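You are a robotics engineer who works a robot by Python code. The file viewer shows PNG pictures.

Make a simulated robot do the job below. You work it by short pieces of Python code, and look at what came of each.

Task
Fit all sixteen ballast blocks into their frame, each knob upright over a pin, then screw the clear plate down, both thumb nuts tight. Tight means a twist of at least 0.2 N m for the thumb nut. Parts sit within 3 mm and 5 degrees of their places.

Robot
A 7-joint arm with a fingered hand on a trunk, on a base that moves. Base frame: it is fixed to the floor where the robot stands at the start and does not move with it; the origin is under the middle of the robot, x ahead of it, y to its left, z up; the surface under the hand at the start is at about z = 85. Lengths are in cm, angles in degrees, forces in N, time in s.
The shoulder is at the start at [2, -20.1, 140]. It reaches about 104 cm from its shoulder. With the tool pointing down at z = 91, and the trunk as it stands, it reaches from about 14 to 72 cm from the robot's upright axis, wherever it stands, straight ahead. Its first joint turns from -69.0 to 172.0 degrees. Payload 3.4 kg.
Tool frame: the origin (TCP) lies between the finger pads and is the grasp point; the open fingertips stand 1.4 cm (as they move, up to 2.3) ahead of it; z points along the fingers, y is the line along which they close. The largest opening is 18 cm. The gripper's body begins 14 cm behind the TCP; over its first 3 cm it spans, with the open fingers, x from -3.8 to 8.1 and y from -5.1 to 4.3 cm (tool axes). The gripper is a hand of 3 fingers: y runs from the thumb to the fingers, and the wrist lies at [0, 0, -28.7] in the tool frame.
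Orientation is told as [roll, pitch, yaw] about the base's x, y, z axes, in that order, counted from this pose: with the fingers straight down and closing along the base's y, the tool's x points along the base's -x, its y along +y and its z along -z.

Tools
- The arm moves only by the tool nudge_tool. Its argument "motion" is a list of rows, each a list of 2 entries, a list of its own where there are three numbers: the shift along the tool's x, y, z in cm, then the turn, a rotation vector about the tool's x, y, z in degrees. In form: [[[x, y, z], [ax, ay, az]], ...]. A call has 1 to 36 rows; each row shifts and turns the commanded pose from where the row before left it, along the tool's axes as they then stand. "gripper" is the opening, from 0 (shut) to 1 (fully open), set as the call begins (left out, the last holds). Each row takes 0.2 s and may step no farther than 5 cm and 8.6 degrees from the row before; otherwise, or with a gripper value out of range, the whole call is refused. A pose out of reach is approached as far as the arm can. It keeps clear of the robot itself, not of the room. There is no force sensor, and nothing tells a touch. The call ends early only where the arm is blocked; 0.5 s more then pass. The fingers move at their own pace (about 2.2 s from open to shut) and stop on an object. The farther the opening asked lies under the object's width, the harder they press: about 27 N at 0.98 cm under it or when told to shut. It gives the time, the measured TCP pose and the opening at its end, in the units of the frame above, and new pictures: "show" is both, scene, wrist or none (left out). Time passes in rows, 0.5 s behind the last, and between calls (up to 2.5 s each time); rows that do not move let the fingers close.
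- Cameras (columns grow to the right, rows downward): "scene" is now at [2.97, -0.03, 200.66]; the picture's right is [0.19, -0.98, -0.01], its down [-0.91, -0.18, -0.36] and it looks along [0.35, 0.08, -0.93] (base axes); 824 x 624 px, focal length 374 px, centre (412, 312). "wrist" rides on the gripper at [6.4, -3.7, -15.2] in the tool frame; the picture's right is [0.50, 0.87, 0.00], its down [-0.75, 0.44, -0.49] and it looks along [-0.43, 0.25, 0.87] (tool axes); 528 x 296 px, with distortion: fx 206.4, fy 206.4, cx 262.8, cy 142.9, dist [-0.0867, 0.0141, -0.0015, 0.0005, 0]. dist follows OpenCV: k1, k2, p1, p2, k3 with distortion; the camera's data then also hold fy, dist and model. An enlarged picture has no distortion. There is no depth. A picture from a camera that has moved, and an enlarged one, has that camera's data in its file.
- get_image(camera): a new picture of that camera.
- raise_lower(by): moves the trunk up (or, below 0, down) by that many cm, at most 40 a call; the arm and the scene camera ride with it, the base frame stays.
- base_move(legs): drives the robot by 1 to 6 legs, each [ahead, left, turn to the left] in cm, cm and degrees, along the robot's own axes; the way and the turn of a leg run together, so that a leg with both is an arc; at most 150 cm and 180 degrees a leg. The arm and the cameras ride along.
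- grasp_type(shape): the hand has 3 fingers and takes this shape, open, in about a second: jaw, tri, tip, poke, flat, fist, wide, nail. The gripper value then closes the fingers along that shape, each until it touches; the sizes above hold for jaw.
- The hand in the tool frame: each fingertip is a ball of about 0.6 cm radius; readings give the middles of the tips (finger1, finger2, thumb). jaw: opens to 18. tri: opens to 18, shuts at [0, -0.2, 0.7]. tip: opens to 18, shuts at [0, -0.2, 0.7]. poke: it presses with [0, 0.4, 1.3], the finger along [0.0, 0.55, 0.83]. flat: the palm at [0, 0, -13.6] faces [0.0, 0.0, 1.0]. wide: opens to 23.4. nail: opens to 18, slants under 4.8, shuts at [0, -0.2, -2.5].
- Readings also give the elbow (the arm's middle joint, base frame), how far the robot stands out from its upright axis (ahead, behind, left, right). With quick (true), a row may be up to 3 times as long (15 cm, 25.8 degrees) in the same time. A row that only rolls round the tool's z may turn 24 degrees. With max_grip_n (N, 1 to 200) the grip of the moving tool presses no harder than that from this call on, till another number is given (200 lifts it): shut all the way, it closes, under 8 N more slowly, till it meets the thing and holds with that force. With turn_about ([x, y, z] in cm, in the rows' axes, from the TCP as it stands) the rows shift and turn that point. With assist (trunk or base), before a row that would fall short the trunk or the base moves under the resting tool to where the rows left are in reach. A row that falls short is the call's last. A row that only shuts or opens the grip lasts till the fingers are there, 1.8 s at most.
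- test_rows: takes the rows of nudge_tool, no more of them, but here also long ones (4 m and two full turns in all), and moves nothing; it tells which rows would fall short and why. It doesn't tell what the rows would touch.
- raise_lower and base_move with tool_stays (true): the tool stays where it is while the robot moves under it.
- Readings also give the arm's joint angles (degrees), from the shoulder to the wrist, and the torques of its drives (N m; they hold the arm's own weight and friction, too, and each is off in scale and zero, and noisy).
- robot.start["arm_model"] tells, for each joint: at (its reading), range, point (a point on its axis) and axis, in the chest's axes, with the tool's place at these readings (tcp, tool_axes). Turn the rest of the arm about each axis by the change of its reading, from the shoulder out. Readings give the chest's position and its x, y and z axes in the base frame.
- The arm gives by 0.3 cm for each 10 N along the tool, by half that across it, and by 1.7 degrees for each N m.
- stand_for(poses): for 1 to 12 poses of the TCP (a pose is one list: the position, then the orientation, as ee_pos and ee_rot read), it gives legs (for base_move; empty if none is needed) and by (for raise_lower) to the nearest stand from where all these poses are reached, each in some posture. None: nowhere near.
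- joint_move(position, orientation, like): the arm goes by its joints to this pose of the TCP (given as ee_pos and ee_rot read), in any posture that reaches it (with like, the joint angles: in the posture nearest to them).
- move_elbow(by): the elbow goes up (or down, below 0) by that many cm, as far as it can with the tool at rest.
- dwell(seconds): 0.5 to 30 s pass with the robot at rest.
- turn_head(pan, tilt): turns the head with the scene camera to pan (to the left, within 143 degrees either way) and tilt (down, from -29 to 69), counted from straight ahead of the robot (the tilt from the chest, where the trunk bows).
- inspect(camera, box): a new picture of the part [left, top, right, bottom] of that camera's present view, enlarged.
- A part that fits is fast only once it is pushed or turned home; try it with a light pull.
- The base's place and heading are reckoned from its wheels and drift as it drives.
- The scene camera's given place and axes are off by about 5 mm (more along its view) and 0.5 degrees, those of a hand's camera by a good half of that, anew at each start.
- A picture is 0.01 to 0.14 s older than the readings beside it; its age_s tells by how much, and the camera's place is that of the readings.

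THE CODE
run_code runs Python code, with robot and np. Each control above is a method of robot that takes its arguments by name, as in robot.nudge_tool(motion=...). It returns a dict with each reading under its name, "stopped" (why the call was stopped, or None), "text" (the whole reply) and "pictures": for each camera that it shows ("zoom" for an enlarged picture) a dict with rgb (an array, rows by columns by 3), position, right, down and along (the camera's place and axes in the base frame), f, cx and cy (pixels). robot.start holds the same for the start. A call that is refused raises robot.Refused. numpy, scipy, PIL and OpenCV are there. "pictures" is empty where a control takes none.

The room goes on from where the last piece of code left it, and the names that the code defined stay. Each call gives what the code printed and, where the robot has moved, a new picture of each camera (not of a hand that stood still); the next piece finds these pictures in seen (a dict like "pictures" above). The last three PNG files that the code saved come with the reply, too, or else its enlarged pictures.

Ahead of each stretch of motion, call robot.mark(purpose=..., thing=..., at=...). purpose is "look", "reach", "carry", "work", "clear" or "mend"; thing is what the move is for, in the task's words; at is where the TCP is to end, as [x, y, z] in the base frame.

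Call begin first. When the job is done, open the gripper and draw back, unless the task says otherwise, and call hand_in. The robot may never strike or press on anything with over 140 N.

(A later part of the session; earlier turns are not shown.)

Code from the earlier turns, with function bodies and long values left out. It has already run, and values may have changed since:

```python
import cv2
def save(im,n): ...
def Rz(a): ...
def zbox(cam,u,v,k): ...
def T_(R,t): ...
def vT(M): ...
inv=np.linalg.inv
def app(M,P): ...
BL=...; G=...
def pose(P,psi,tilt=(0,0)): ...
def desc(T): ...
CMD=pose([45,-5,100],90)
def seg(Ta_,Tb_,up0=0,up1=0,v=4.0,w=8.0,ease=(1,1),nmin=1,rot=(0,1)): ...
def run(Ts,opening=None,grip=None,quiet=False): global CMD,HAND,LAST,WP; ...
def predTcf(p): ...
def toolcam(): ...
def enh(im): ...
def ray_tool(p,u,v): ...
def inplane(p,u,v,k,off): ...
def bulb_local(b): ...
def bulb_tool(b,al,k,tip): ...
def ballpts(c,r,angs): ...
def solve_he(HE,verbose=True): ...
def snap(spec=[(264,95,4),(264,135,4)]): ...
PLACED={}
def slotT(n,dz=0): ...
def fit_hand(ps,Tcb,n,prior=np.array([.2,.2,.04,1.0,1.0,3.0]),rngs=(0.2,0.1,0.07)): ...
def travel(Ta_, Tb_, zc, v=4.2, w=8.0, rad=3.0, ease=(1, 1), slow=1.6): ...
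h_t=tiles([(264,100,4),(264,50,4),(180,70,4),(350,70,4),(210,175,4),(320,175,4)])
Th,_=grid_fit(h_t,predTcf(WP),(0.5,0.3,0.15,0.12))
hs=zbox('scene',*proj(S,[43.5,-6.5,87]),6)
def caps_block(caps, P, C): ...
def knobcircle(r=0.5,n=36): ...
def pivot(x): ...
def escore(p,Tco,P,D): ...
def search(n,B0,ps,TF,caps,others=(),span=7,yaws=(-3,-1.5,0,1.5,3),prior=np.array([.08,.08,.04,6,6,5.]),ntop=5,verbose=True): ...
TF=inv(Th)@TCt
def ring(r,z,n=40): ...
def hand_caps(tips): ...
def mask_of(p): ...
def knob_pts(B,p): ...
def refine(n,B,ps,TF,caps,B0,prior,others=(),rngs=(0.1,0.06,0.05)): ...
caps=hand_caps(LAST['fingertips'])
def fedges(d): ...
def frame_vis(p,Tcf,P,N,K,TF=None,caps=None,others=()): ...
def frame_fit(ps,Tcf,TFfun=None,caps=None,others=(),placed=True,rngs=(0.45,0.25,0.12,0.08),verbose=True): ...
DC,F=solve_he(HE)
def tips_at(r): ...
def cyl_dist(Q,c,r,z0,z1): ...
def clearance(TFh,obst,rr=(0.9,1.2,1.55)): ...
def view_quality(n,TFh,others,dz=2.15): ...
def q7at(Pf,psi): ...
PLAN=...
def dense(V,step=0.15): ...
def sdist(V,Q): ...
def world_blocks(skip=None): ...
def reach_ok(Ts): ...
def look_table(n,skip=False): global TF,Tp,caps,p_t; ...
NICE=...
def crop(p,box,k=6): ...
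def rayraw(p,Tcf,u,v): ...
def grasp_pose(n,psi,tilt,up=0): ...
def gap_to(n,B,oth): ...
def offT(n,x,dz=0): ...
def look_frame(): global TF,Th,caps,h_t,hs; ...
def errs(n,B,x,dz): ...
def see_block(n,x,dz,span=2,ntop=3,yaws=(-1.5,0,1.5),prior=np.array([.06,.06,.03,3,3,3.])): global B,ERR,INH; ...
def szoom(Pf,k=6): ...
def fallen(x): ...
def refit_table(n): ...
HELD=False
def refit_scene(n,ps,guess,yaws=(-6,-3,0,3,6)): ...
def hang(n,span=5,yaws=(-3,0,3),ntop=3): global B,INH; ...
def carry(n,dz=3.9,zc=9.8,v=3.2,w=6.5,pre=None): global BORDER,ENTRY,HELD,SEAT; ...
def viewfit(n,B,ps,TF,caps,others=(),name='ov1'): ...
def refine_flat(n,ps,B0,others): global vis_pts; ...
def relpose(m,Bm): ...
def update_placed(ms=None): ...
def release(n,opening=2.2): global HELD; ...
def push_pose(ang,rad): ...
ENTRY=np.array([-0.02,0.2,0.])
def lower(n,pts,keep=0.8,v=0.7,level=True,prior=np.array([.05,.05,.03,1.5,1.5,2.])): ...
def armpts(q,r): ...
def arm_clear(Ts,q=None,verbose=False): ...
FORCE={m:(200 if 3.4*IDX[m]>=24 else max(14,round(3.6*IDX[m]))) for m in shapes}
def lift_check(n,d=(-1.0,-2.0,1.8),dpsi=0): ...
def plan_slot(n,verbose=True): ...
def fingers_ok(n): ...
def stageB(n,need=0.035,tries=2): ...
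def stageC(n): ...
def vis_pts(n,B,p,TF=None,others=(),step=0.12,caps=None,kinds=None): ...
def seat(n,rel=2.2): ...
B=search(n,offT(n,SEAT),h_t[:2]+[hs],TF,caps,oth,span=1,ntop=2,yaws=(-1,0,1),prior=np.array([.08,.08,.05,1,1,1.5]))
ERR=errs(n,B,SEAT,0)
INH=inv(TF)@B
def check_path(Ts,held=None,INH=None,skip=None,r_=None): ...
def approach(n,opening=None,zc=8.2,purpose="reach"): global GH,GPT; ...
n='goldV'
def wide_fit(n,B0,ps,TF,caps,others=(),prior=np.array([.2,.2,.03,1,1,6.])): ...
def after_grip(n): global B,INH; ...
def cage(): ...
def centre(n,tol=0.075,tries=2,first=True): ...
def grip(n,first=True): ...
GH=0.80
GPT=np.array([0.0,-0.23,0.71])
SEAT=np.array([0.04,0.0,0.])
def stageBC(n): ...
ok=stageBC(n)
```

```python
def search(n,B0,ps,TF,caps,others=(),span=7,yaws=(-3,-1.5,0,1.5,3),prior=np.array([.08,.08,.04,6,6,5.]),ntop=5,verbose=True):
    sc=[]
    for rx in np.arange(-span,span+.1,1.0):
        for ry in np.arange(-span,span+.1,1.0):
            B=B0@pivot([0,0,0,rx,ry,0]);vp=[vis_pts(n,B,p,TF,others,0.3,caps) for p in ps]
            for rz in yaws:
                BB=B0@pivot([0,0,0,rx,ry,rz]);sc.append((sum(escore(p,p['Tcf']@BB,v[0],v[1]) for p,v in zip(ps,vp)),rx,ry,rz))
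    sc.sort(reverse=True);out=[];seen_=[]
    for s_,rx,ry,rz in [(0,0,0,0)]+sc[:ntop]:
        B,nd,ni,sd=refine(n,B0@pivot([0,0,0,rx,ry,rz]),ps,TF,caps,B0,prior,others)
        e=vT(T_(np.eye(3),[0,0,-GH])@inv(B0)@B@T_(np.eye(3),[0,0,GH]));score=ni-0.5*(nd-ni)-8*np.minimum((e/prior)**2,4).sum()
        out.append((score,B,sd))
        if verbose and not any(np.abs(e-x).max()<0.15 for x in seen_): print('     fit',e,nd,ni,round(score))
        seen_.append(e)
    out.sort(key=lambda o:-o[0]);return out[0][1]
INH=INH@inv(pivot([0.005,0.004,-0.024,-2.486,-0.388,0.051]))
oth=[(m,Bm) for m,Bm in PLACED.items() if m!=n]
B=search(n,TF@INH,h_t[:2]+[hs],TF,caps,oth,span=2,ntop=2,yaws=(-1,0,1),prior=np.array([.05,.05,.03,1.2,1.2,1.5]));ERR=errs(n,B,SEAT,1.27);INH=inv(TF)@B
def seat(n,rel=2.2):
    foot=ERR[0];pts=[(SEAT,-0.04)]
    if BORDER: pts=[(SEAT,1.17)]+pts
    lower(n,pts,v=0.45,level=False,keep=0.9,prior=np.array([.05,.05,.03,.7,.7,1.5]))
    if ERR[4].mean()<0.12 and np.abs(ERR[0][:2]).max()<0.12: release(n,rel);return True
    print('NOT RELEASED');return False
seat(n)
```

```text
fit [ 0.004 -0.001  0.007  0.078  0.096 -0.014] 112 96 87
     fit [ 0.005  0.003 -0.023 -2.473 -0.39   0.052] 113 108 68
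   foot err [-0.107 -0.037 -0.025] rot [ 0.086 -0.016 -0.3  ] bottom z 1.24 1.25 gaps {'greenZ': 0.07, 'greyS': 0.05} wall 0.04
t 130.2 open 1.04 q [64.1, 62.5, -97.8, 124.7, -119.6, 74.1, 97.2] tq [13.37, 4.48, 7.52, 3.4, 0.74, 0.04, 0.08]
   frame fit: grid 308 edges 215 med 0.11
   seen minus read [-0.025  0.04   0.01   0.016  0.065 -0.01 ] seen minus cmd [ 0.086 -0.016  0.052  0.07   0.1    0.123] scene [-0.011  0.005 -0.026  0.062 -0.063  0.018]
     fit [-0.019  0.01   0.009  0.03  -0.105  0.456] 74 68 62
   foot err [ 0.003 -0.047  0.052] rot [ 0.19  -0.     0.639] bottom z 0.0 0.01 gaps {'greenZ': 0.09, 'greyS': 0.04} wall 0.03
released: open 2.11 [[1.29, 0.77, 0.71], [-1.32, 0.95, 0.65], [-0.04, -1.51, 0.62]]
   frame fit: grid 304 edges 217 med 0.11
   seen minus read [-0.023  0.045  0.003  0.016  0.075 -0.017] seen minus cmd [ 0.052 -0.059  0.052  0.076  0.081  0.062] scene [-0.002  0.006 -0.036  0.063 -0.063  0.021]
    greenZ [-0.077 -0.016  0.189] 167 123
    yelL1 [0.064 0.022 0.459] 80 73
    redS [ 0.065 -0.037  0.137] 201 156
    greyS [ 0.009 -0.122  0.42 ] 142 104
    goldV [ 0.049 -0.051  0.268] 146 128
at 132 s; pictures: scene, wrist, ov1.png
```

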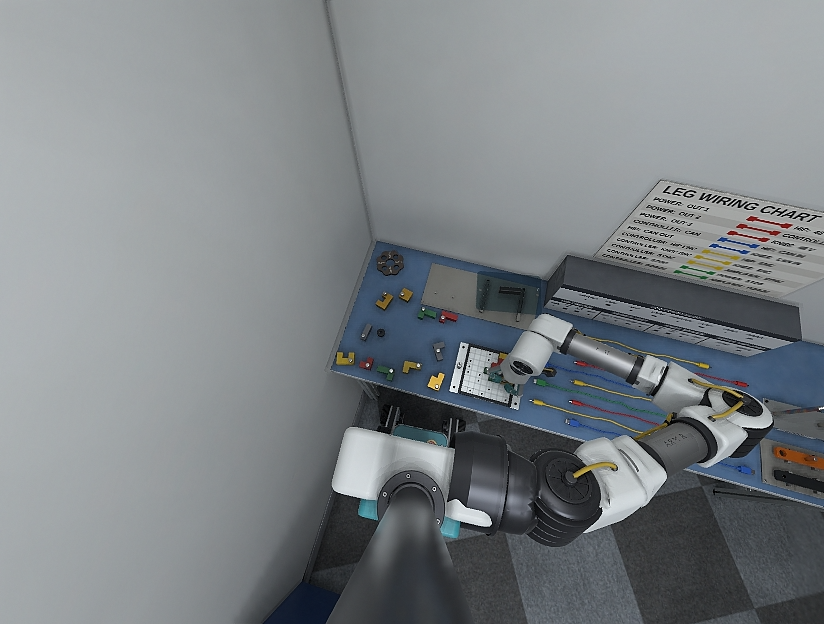

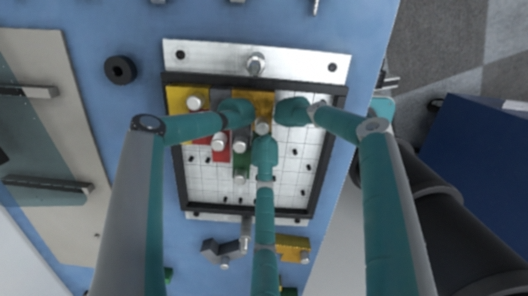

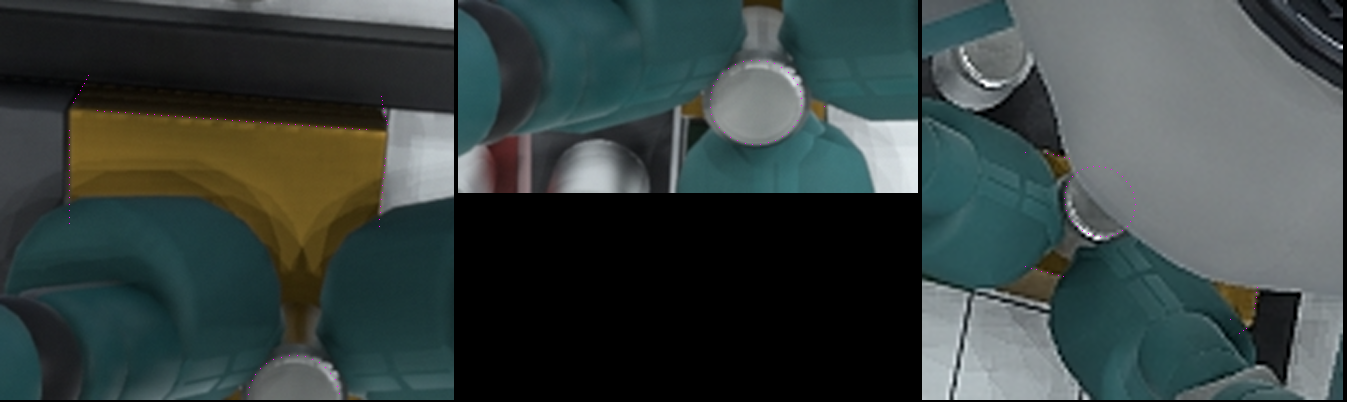

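```python
def approach(n,opening=None,zc=8.2,purpose="reach"):
    global GPT,GH
    psi,tilt=PLAN[n];GPT=np.array([0.02,-0.24,0.71]);GH=0.78+0.005*np.hypot(*tilt)
    Ts=travel(CMD,F@grasp_pose(n,psi,tilt,1.1),F[2,3]+zc,rad=2.6)
    c,w=check_path(Ts,skip=n);a=arm_clear(Ts);print('   arm',a)
    assert c>-0.05 and w>0.8 and min(a[:2])>1.2 and reach_ok(Ts)
    robot.mark(purpose=purpose,thing=NICE[n]+" ballast block",at=[float(x) for x in (F@grasp_pose(n,psi,tilt))[:3,3]])
    run(Ts,opening=opening);look_table(n);refit_table(n)
def centre(n,tol=0.085,tries=3,first=True):
    for k in range(tries+1):
        want=grasp_pose(n,*PLAN[n],0);kp=app(inv(TF),[*BL[n][:2],G['zt']+GH]);print('   knob in tool',kp)
        if (np.abs(kp-GPT)[:2].max()<tol and abs(kp[2]-GPT[2])<0.1) or k==tries: return
        op=None
        if k==0 and first:
            e=desc(TF)-desc(inv(F)@CMD);want[:3,3]+=0.4*(e[:3]-np.array([.1,.05,0.0]));tg=CMD@inv(TF)@want;op=2.7
        else: tg=CMD@T_(np.eye(3),0.8*(kp-GPT))
        run(seg(CMD,tg,v=0.6,nmin=2 if k==0 else 1,ease=(0,0)),quiet=True,opening=op);look_table(n);refit_table(n)
n='yelP';approach(n);grip(n)
```

```text
path: 10 rows; clearance block 9.00  fingers 0.21 goldV@0 left wall 28.4 back wall 31.7
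   arm (np.float64(28.7), np.float64(26.5), array([  62.,   30., -100.,  124., -124.,   85.,  105.]))
t 134.2 open 2.22 cmd [35.326  8.184 89.55  87.232 -0.003 -0.029] hand-cmd [ 0.045 -0.034 -0.15   0.021 -0.102  0.061]
   q [61.4, 29.6, -99.0, 124.2, -123.7, 86.1, 104.8] tq [14.88, 1.13, 6.59, 4.16, 0.74, -0.08, 0.01] tips [[1.51, 0.77, 0.74], [-1.51, 0.88, 0.66], [0.03, -1.74, 0.72]] trunk 3.7
n 585 med 0.28 inl 0.86
   seen minus read [0.005 0.038 0.13  0.033 0.062 0.023] seen minus cmd [ 0.05   0.008 -0.02   0.042 -0.076  0.112]
   block vs map [ 0.002  0.     0.    -0.    -0.    -0.008] (193, np.int64(155))
   knob in tool [ 0.028 -0.196  1.789]
n 559 med 0.27 inl 0.84
   seen minus read [-0.024 -0.018  0.046 -0.052  0.08   0.045] seen minus cmd [ 0.086  0.031 -0.007  0.073 -0.206  0.217]
   block vs map [-0.008  0.006  0.     0.003 -0.002 -0.096] (206, np.int64(151))
   knob in tool [ 0.021 -0.215  0.715]
   7 N: open 0.94 [[0.93, 0.57, 0.69], [-0.84, 0.5, 0.75], [0.03, -1.24, 0.67]]
t 137.6 200 N: open 1.22 [[0.77, 0.54, 0.59], [-0.66, 0.4, 0.51], [0.01, -1.02, 0.53]]
n 339 med 0.29 inl 0.83
   seen minus read [-0.024 -0.021  0.013  0.084 -0.023 -0.002] seen minus cmd [ 0.094  0.04  -0.08   0.088 -0.138  0.34 ]
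   wide fit 151 135
   moved by grip [-0.046 -0.11   0.016 -0.55  -0.331  0.302] grip point in tool [ 0.129 -0.15   0.625] cage 144.97
   tips over top [0.816 0.907 0.868]
at 138 s; pictures: scene, wrist, ov2.png, ov1.png
```

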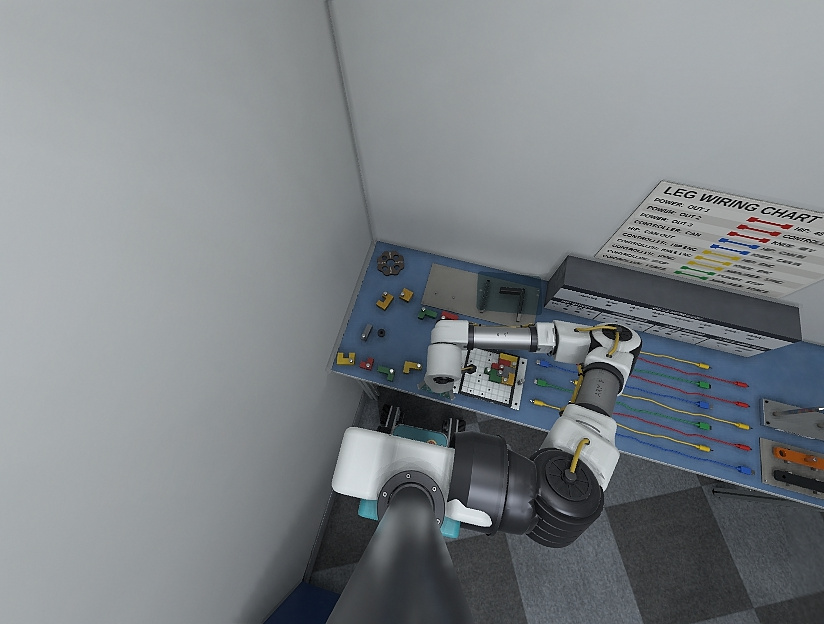

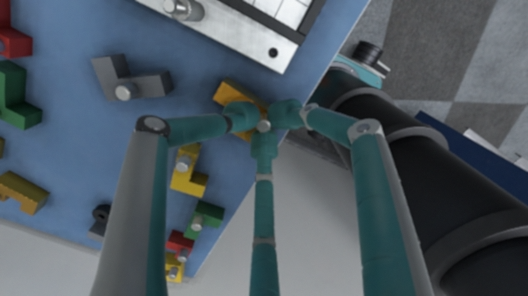

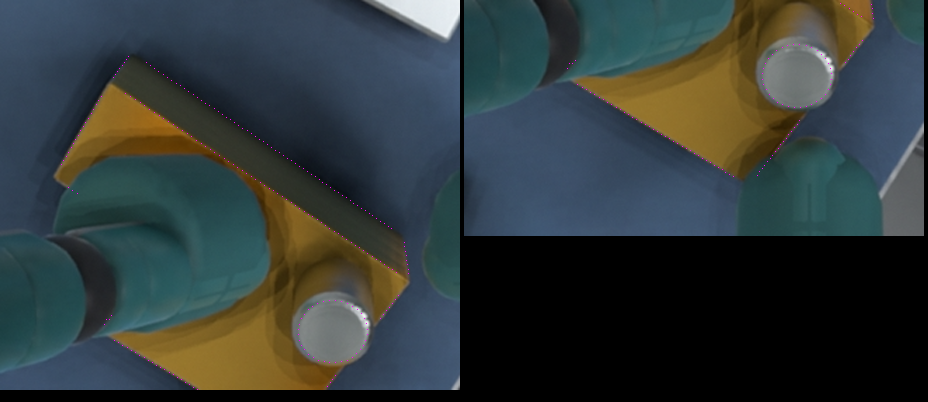

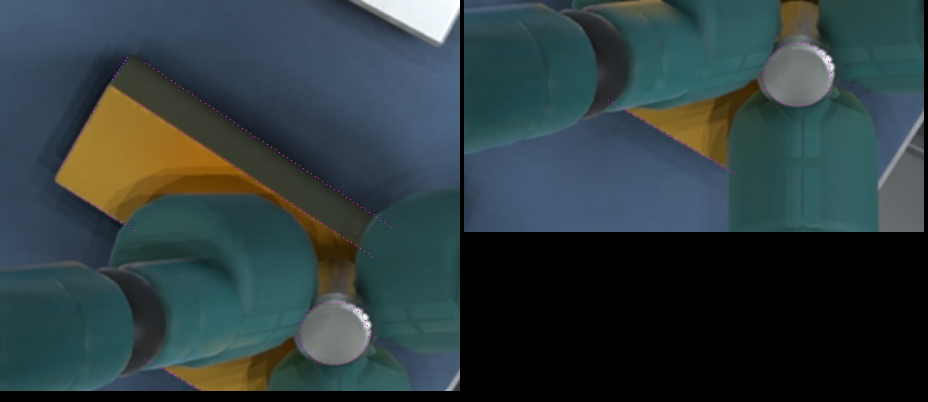

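```python
def lift_check(n,d=(-1.0,-2.0,1.8),dpsi=0):
    robot.mark(purpose="carry",thing=NICE[n]+" ballast block",at=[float(x) for x in (F@slotT(n)@inv(INH))[:3,3]])
    d0=desc(CMD);tg=pose(d0[:3]+d,d0[3]+dpsi,d0[4:])
    Ts=seg(CMD,tg,up0=min(d[2],1.3),v=1.0,w=6.5,nmin=4,ease=(1,0));c,w=check_path(Ts,n,INH);assert c>0.2
    run(Ts,quiet=True);print('t',LAST['time_s'],'open',LAST['opening'],LAST['fingertips'])
    assert LAST['opening']>0.4
    hang(n,7,ntop=2);print('   cage',round(cage(),2))
lift_check(n,(1.5,0.3,1.8),20)
```

```text
path: 5 rows; clearance block 3.16 yelL2@4 fingers 5.60 yelL2@4 left wall 28.6 back wall 36.5
t 139.2 open 1.22 [[0.77, 0.54, 0.59], [-0.59, 0.43, 0.61], [0.01, -1.02, 0.53]]
n 252 med 0.25 inl 0.94
   seen minus read [-0.11  -0.02  -0.092  0.053  0.003  0.094] seen minus cmd [ 0.16   0.047 -0.077  0.015 -0.082 -0.02 ]
     fit [-0.    -0.016  0.027 -0.745 -0.256  0.327] 150 149 147
grip point in tool [ 0.146 -0.148  0.598] knob axis in tool [-1.264  0.706] tilt [-1.177  1.009] over bench 1.77 1.93
   cage 146.64
at 139 s; pictures: scene, wrist, ov1.png
```

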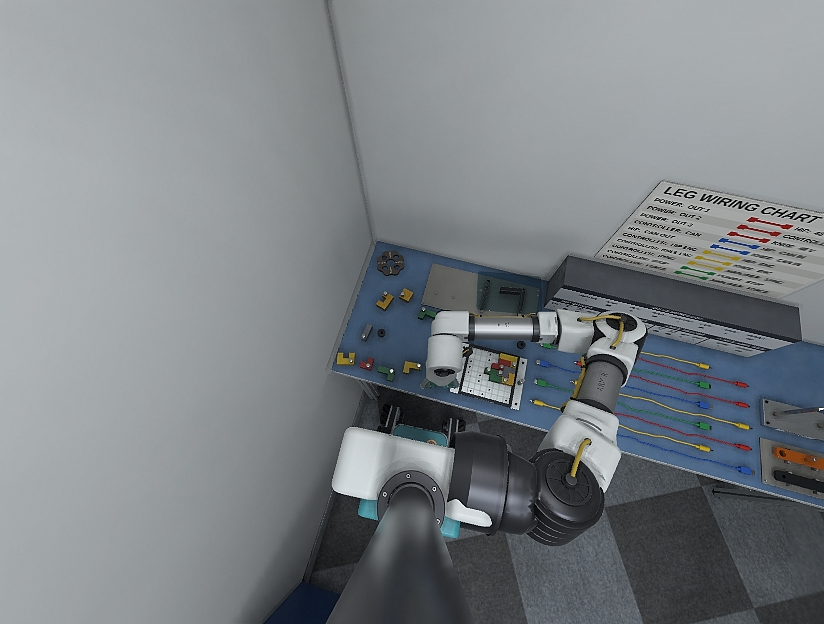

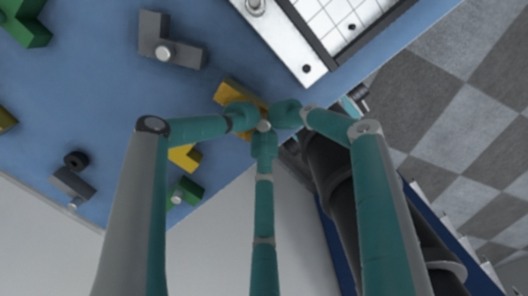

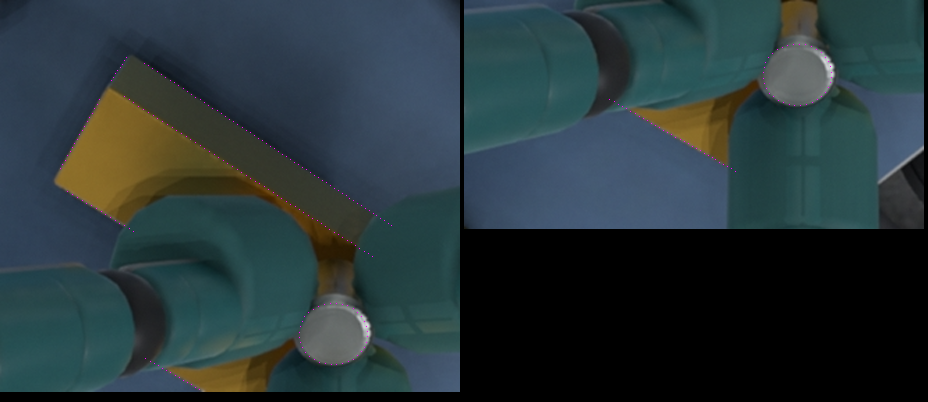

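```python
carry(n,dz=3.7);fingers_ok(n)
```

```text
seat [-0.    -0.025  0.   ] ({'greenZ': 0.17, 'redS': 0.11}, 1.89) entry [0.075 0.1   0.   ] ({'greenZ': 0.24, 'redS': 0.23}, 1.79)
   path: 17 rows; clearance block 0.71 greenZ@16 fingers 3.40 greenZ@16 left wall 29.5 back wall 24.0
   to [ 48.166  -5.43   92.865 184.508  -0.806   1.177]
t 143.0 open 1.15 cmd [ 48.166  -5.43   92.865 184.508  -0.806   1.177] hand-cmd [ 0.128 -0.129  0.12   0.052 -0.218  0.088]
   q [82.2, 50.9, -110.2, 116.9, -106.5, 70.7, -20.6] tq [17.19, 0.56, 8.48, 2.39, 0.86, -0.13, 0.0] tips [[0.78, 0.4, 0.56], [-0.59, 0.43, 0.61], [0.02, -0.99, 0.63]] trunk 3.7
   frame fit: grid 231 edges 263 med 0.1
   seen minus read [-0.133 -0.045 -0.007  0.076 -0.15  -0.183] seen minus cmd [-0.009 -0.174  0.113  0.117 -0.391 -0.134] scene [ 0.006 -0.003 -0.036  0.013 -0.067  0.011]
     fit [ 0.04  -0.02  -0.019 -0.016  1.208  1.01 ] 238 207 188
   foot err [ 0.02  -0.215  0.093] rot [-1.598 -0.145  1.13 ] bottom z 3.67 3.82 gaps {'greenZ': 0.25, 'redS': -0.03} wall 1.78
   grip point [ 0.169 -0.187  0.617] axis in tool [-1.2 -0.5]
   finger clearance at the seat (ball, pad) [0.96 0.19] at entry [1.4  0.47]
at 143 s; pictures: scene, wrist, ov1.png
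```

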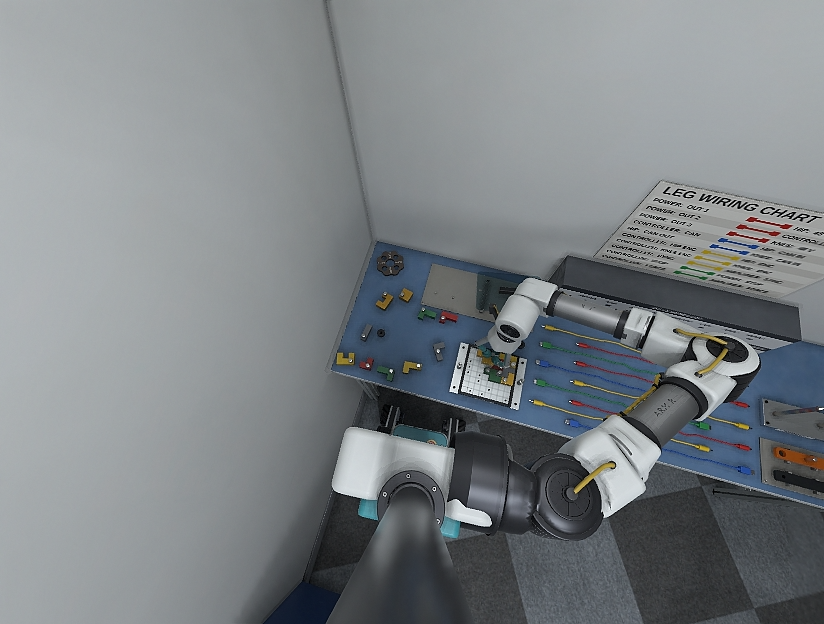

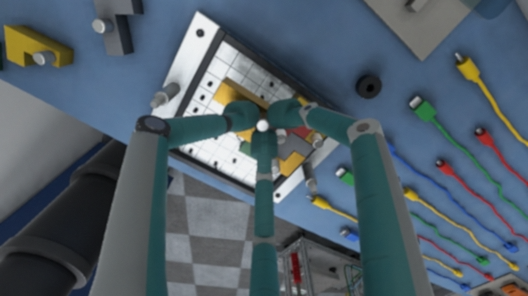

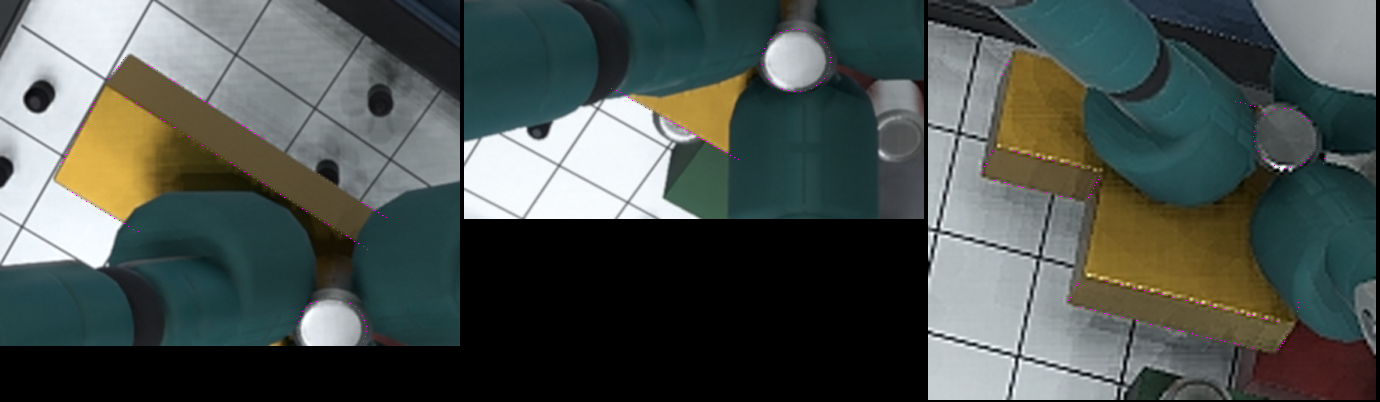

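```python
SEAT=np.array([-0.02,0.02,0.]);ENTRY=np.array([0.1,0.2,0.]);EMEAN=np.array([0.1,0.0,0.0,0,0,0])
ok=stageBC(n);print(ok)
if ok and np.abs(ERR[0][:2]).max()<0.2: seat(n)
```

```text
t 144.8 open 1.16 q [78.6, 50.8, -110.8, 114.3, -108.8, 66.8, -21.1] tq [16.46, 1.46, 8.61, 2.85, 0.83, -0.27, 0.14]
   frame fit: grid 199 edges 208 med 0.07
   seen minus read [ 0.003 -0.005  0.016  0.061 -0.18  -0.023] seen minus cmd [ 0.088 -0.066 -0.053  0.321 -0.251 -0.028] scene [ 0.009 -0.001 -0.042  0.001 -0.071  0.012]
     fit [ 0.033  0.001 -0.011  0.309  0.851 -0.141] 226 203 184
   foot err [ 0.023  0.012 -0.121] rot [-0.881  0.347  0.115] bottom z 0.53 0.63 gaps {'greenZ': 0.17, 'redS': 0.16} wall 1.85
True
t 145.9 open 1.17 q [77.9, 50.5, -110.8, 113.7, -109.3, 66.3, -20.6] tq [16.11, 2.21, 8.27, 3.15, 0.95, -0.28, 0.02]
   frame fit: grid 194 edges 201 med 0.09
   seen minus read [-0.048 -0.171  0.     0.063 -0.142 -0.084] seen minus cmd [ 0.113 -0.01  -0.038 -0.055 -0.213 -0.035] scene [ 0.007  0.01  -0.047  0.007 -0.081  0.012]
     fit [ 0.006  0.011  0.025 -0.392 -0.683 -0.512] 178 153 123
   foot err [0.033 0.089 0.035] rot [-0.169 -0.051 -0.887] bottom z -0.02 -0.0 gaps {'greenZ': 0.17, 'redS': 0.25} wall 1.77
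released: open 1.92 [[1.2, 0.6, 0.61], [-1.0, 0.66, 0.61], [-0.07, -1.45, 0.6]]
   frame fit: grid 205 edges 205 med 0.08
   seen minus read [-0.053 -0.173  0.008  0.063 -0.14  -0.086] seen minus cmd [ 0.077 -0.006 -0.067 -0.058 -0.192  0.005] scene [ 0.009  0.006 -0.045  0.01  -0.07   0.012]
    greenZ [-0.08 -0.05  0.42] 217 174
    yelL1 [0.044 0.02  0.413] 172 169
    redS [ 0.053 -0.044  0.089] 175 117
    greyS [ 0.023 -0.155 -0.124] 199 159
    goldV [ 0.03  -0.064  0.376] 215 212
    yelP [ 0.011  0.109 -0.936] 227 216
at 147 s; pictures: scene, wrist, ov1.png
```

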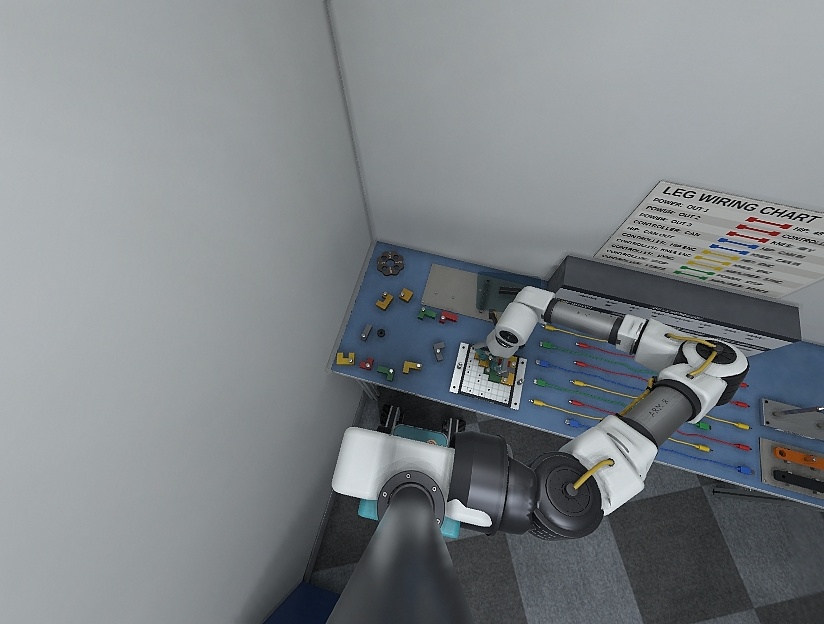

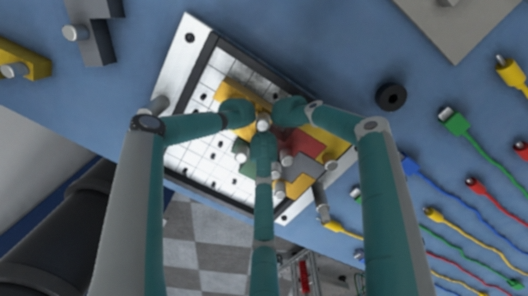

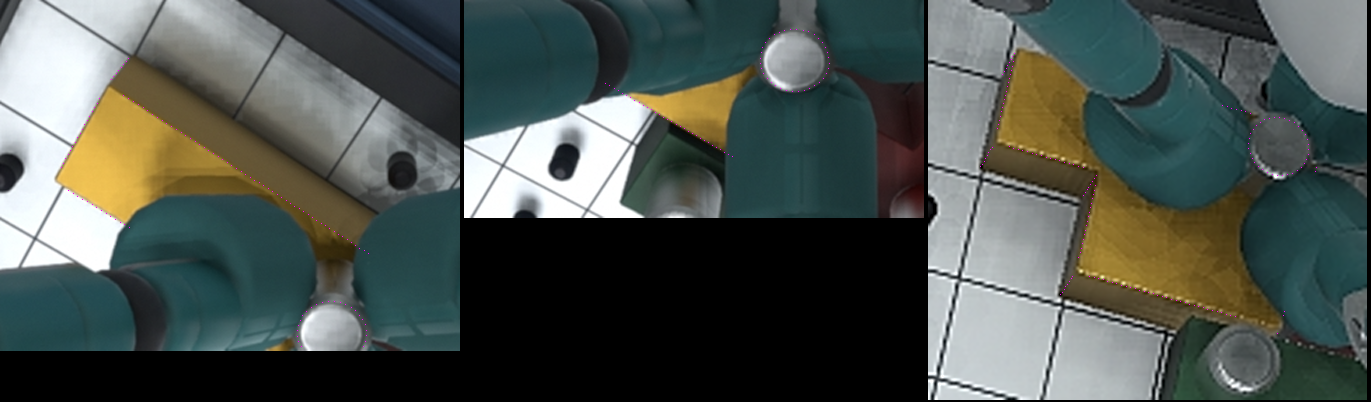

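```python
def ease(n,x,force=9):
    global HELD,INH,B
    robot.mark(purpose="work",thing=NICE[n]+" ballast block, easing it to its place",at=[float(v) for v in CMD[:3,3]])
    run([CMD],opening=0,grip=force,quiet=True);B=PLACED[n].copy();HELD=False;look_frame();update_placed([n]);B=PLACED[n]
    cur=relpose(n,B);d=np.array(x)-cur;print('   shift by',d)
    if np.abs(d[:2]).max()>0.035 or abs(d[2])>0.5:
        k=app(F,B[:3,3]);mv=T_(np.eye(3),k+[d[0],d[1],0])@T_(Rz(d[2]),[0,0,0])@T_(np.eye(3),-k)
        run([mv@CMD],quiet=True);PLACED[n]=offT(n,x);B=PLACED[n];look_frame();update_placed([n]);B=PLACED[n]
ease(n,(-0.02,0.0,0.0))
```

```text
frame fit: grid 201 edges 204 med 0.07
   seen minus read [-0.06  -0.171  0.01   0.063 -0.121 -0.082] seen minus cmd [ 0.083 -0.027 -0.032 -0.067 -0.186  0.032] scene [ 0.005  0.01  -0.045  0.006 -0.078  0.011]
    yelP [ 0.012  0.111 -0.919] 222 214
   shift by [-0.032 -0.111  0.919]
   frame fit: grid 200 edges 197 med 0.08
   seen minus read [-0.002 -0.095  0.031  0.093 -0.21  -0.01 ] seen minus cmd [ 0.045 -0.007 -0.041  0.014 -0.209 -0.122] scene [ 0.005  0.003 -0.042  0.011 -0.076  0.01 ]
    yelP [-0.053  0.02  -1.995] 213 202
at 149 s; pictures: scene, wrist, 918_zoom.png, 919_zoom.png, 921_zoom.png
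```

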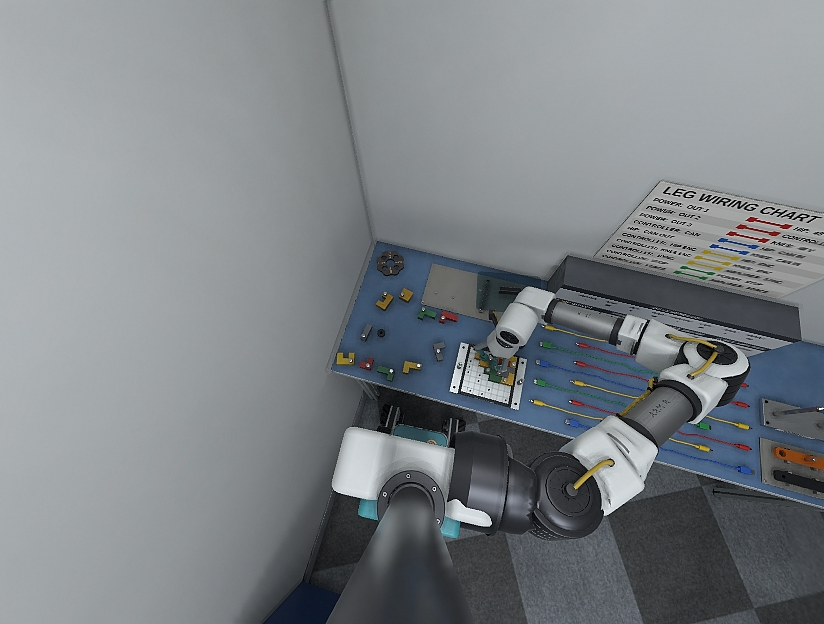

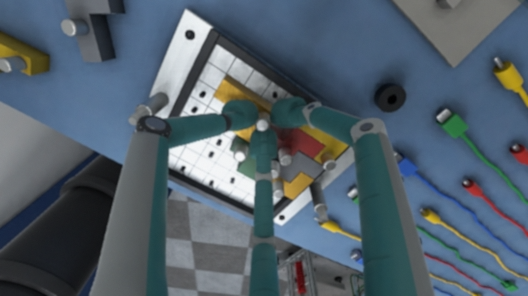

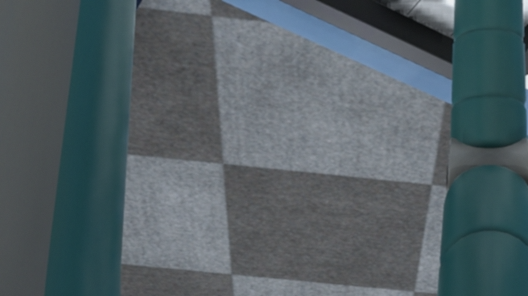

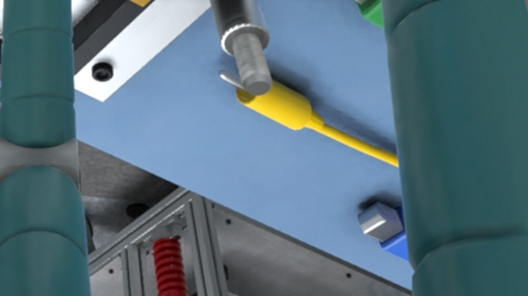

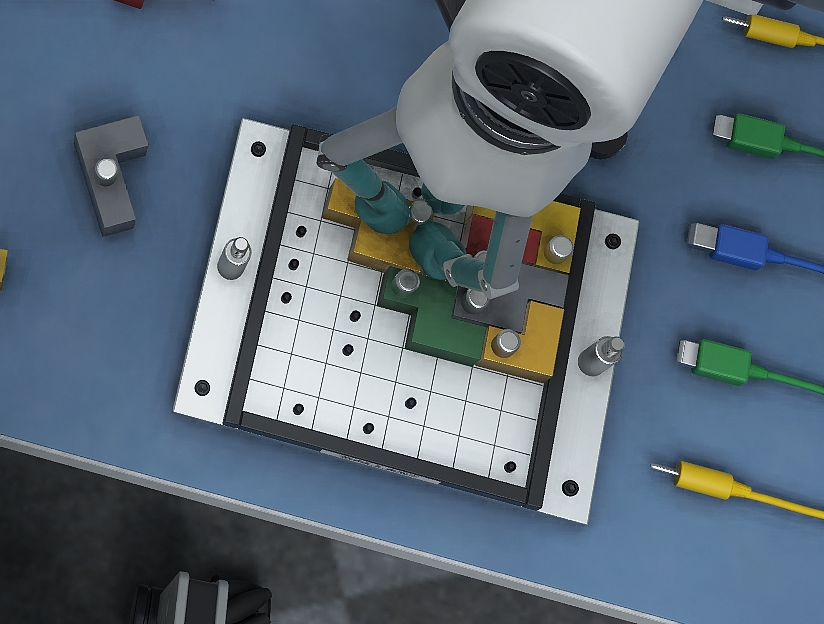

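```python
def twist(n,x,force=None,gain=1.0,lift=0.0):
    global B
    cur=relpose(n,PLACED[n]);d=np.array(x)-cur;d[2]*=gain;print('   shift by',d)
    k=app(F,PLACED[n][:3,3]);mv=T_(np.eye(3),k+[d[0],d[1],0])@T_(Rz(d[2]),[0,0,0])@T_(np.eye(3),-k)
    U=T_(np.eye(3),[0,0,lift]);Ts=([CMD,CMD] if force else [])+([U@CMD,U@mv@CMD] if lift else [])+[mv@CMD]
    run(Ts,quiet=True,opening=0 if force else None,grip=force)
    PLACED[n]=offT(n,(cur+np.array(x))/2);B=PLACED[n];look_frame();update_placed([n]);update_placed([n]);B=PLACED[n];save(hs['rgb'][100:480,150:680],'ov1')
twist(n,(-0.03,0.02,0.0),force=22,gain=1.3)
```

```text
shift by [0.023 0.    2.593]
   frame fit: grid 190 edges 189 med 0.09
   seen minus read [-0.04  -0.2    0.1    0.124 -0.166 -0.102] seen minus cmd [-0.027 -0.106  0.014  0.024 -0.045 -0.091] scene [ 0.008  0.001 -0.04   0.008 -0.079  0.012]
    yelP [-0.039  0.007 -0.648] 90 53
    yelP [-0.04   0.007 -0.71 ] 91 52
at 150 s; pictures: scene, wrist, ov1.png
```

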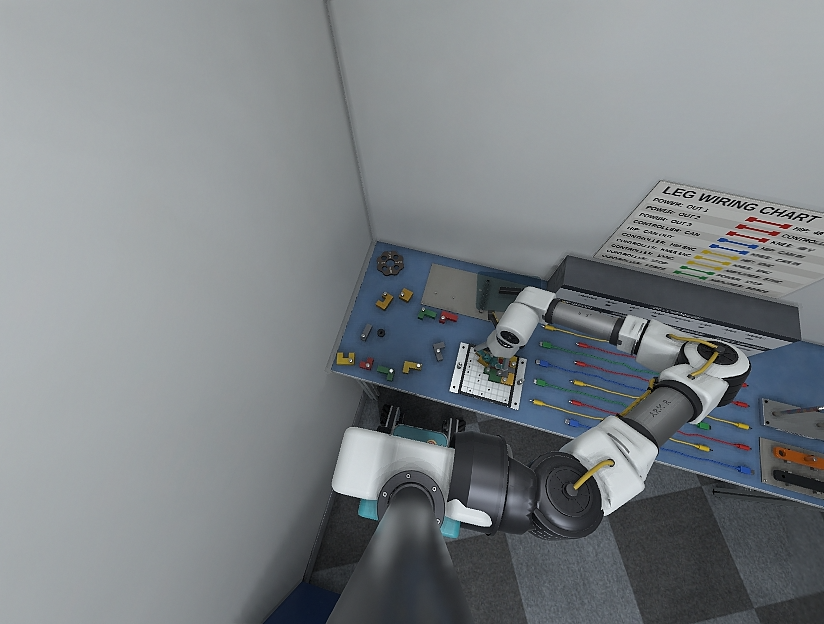

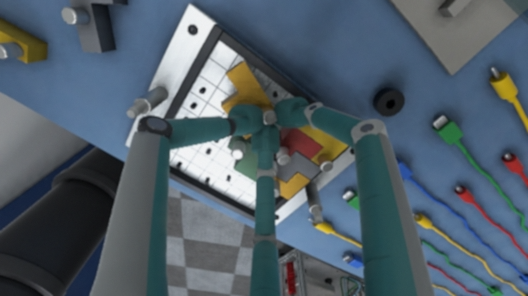

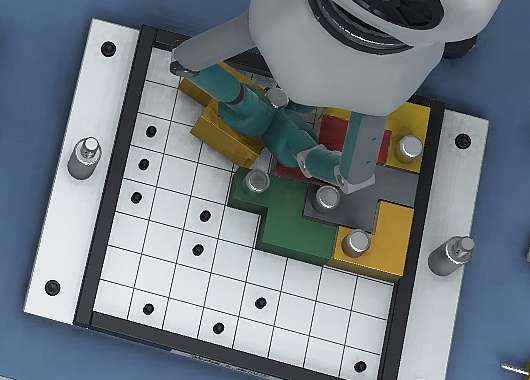

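```python
print(LAST['opening'],LAST['fingertips'],desc(TF))
p1=zbox('wrist',258,105,3.5);p1['Tcf']=Th;save(cv2.resize(p1['rgb'],None,fx=2,fy=2,interpolation=cv2.INTER_CUBIC),'ov1')
p2=szoom([4,1.5,2],14);p2['Tcf']=hs['Tcf'];save(p2['rgb'],'ov2')
```

```text
1.2 [[1.03, 0.77, 0.79], [0.03, 0.16, 0.43], [-0.04, -0.63, 0.3]] [  4.244   0.558   3.389 186.641   0.505   1.239]
at 150 s; pictures: ov1.png, ov2.png
```

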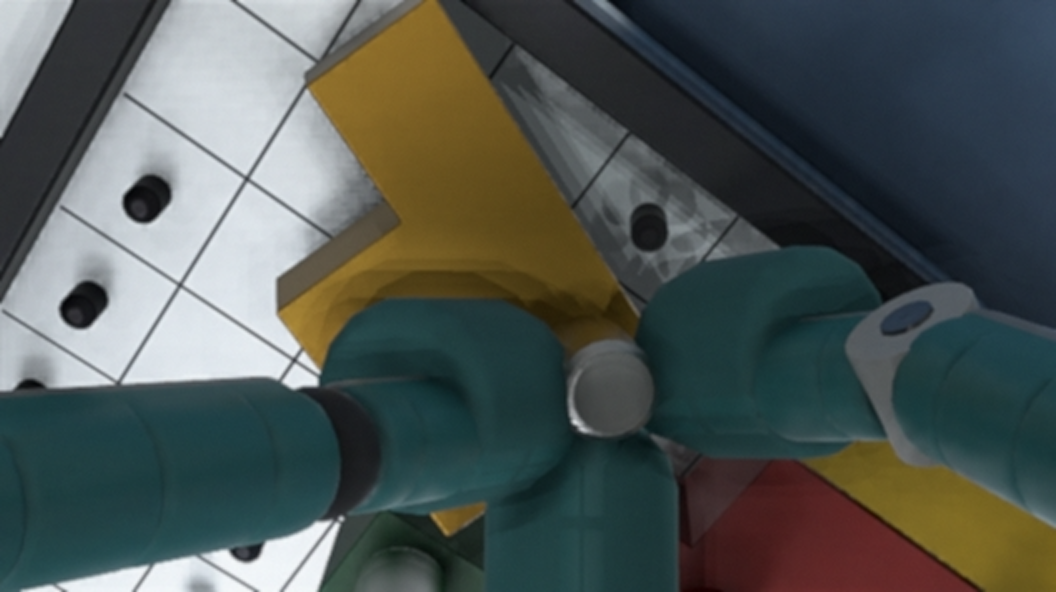

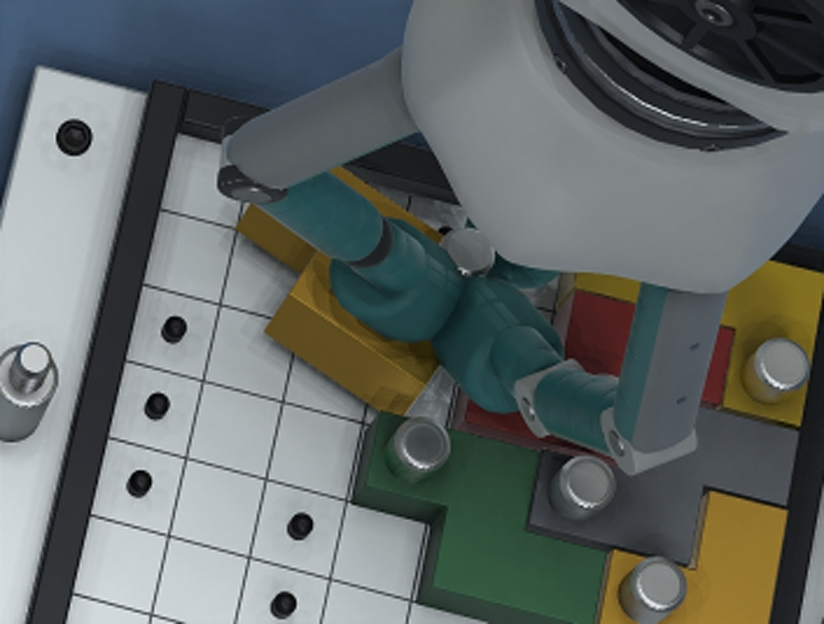

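```python
robot.mark(purpose="mend",thing="yellow P ballast block",at=[float(v) for v in CMD[:3,3]])
run([CMD,CMD],opening=2.8,quiet=True);print(LAST['opening'],LAST['fingertips'])
B=offT(n,(0,0,-20));PLACED[n]=B;look_frame()
oth=[(m,Bm) for m,Bm in PLACED.items() if m!=n]
B=wide_fit(n,B,h_t[:3]+[hs],TF,caps,oth,prior=np.array([.2,.2,.1,3,3,6.]));print(vT(inv(slotT(n))@B));viewfit(n,B,[h_t[0],h_t[2],hs],TF,caps,oth)
PLACED[n]=B;update_placed([m for m in PLACED if m!=n])
```

```text
2.87 [[1.86, 1.06, 0.85], [-1.8, 1.05, 0.6], [0.0, -2.13, 0.78]]
   frame fit: grid 219 edges 202 med 0.09
   seen minus read [-0.108 -0.002  0.002  0.113 -0.122  0.062] seen minus cmd [ 0.073 -0.009 -0.01  -0.001 -0.083 -0.036] scene [ 0.001  0.006 -0.042  0.017 -0.069  0.015]
   wide fit 258 216
[  0.031  -0.101  -0.009  -0.24   -0.661 -17.596]
    greenZ [-0.095 -0.047  0.651] 239 194
    yelL1 [0.049 0.02  0.46 ] 203 197
    redS [ 0.058 -0.044  0.134] 179 119
    greyS [ 0.015 -0.158  0.074] 170 152
    goldV [ 0.033 -0.061  0.34 ] 202 195
at 151 s; pictures: scene, wrist, ov1.png
```

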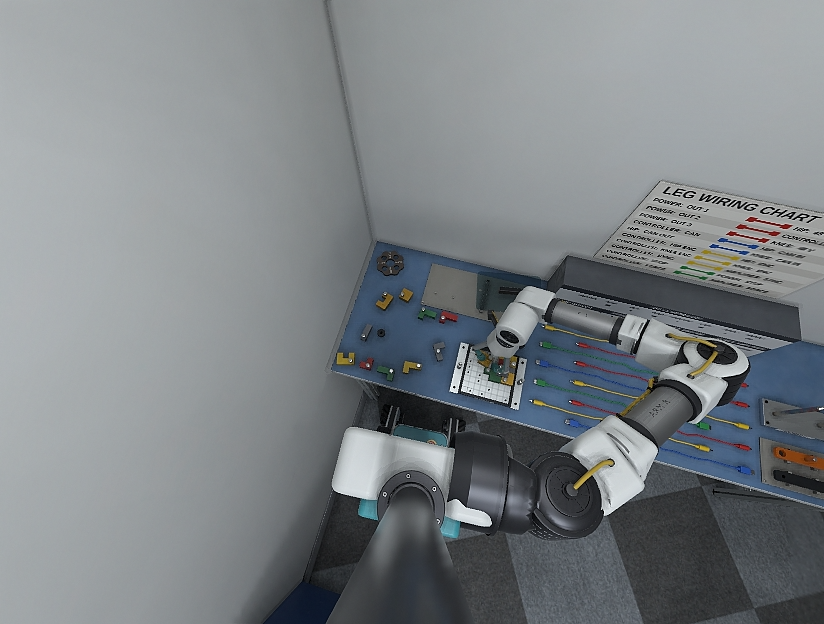

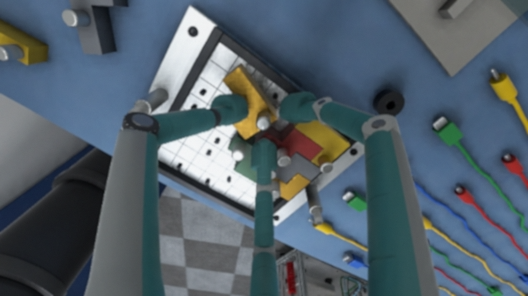

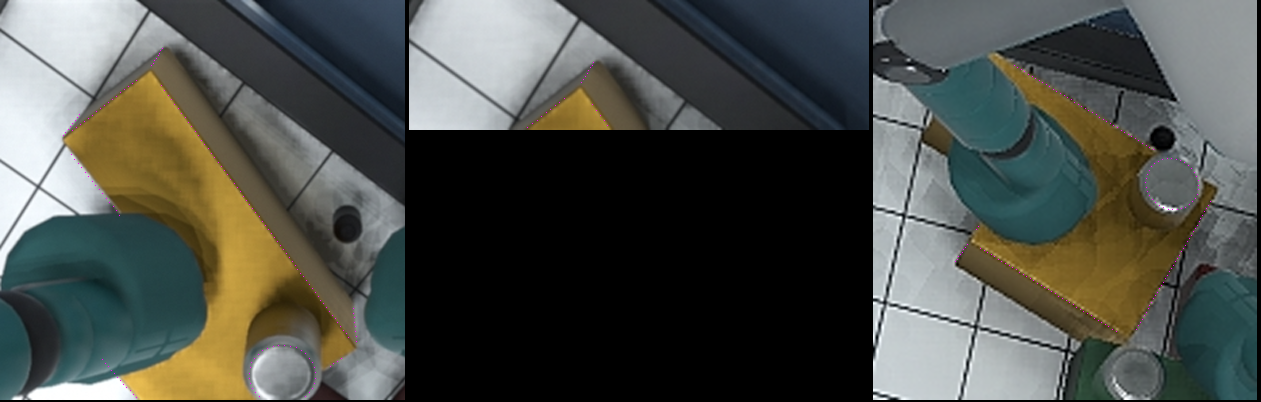

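```python
def cage0(k):
    a=[t+np.degrees(np.arcsin(np.clip(-(k[:2]@np.array([-np.sin(np.radians(t)),np.cos(np.radians(t))]))/0.95,-1,1))) for t in (30,150,270)]
    return np.round(np.diff(np.r_[a,a[0]+360]))
def knob_in_frame(n,prior=np.array([.15,.15,.03,1,1,3.]),yaws=(-3,0,3)):
    global B,INH
    look_frame();oth=[(m,Bm) for m,Bm in PLACED.items() if m!=n]
    B=search(n,B,h_t[:3]+[hs],TF,caps,oth,span=1,ntop=3,yaws=yaws,prior=prior,verbose=False);INH=inv(TF)@B;k=app(INH,[0,0,GH])
    print('   block',relpose(n,B),'z',round(B[2,3]-G['H'],2),'tilt',np.degrees(B[:2,2]),'knob in tool',k,cage0(k),LAST['fingertips']);viewfit(n,B,[h_t[0],h_t[1],hs],TF,caps,oth);return k
GH=0.8;GPT=np.array([0,-0.2,0.71])
B=T_(Rz(90-17.6),[*B[:2,3],G['H']]);k=app(inv(TF)@B,[0,0,GH]);print(k)
for i in range(2):
    if np.abs(k-GPT).max()>0.07:
        run([CMD@T_(np.eye(3),0.9*(k-GPT))],quiet=True);k=knob_in_frame(n)
run([CMD],opening=0,grip=7,quiet=True);k=knob_in_frame(n)
```

```text
[ 0.301 -0.239  0.604]
   frame fit: grid 213 edges 202 med 0.09
   seen minus read [-0.031 -0.146 -0.121  0.1   -0.165  0.019] seen minus cmd [ 0.059 -0.054 -0.042 -0.035 -0.152  0.007] scene [ 0.004  0.004 -0.04   0.02  -0.068  0.012]
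   block [  0.108   0.033 -17.506] z 0.0 tilt [-0.362 -0.537] knob in tool [ 0.05  -0.243  0.663] [ 94. 128. 137.] [[1.86, 1.06, 0.85], [-1.71, 0.98, 0.7], [-0.06, -2.02, 0.74]]
   frame fit: grid 196 edges 195 med 0.1
   seen minus read [-0.028 -0.148 -0.113  0.101 -0.159 -0.006] seen minus cmd [ 0.076 -0.013 -0.02  -0.018 -0.129 -0.064] scene [ 0.003  0.003 -0.041  0.01  -0.07   0.012]
   block [  0.102   0.002 -18.317] z 0.06 tilt [-1.328  0.72 ] knob in tool [ 0.006 -0.192  0.631] [100. 130. 131.] [[0.83, 0.51, 0.76], [-0.85, 0.43, 0.71], [0.01, -1.08, 0.76]]
at 153 s; pictures: scene, wrist, ov1.png
```

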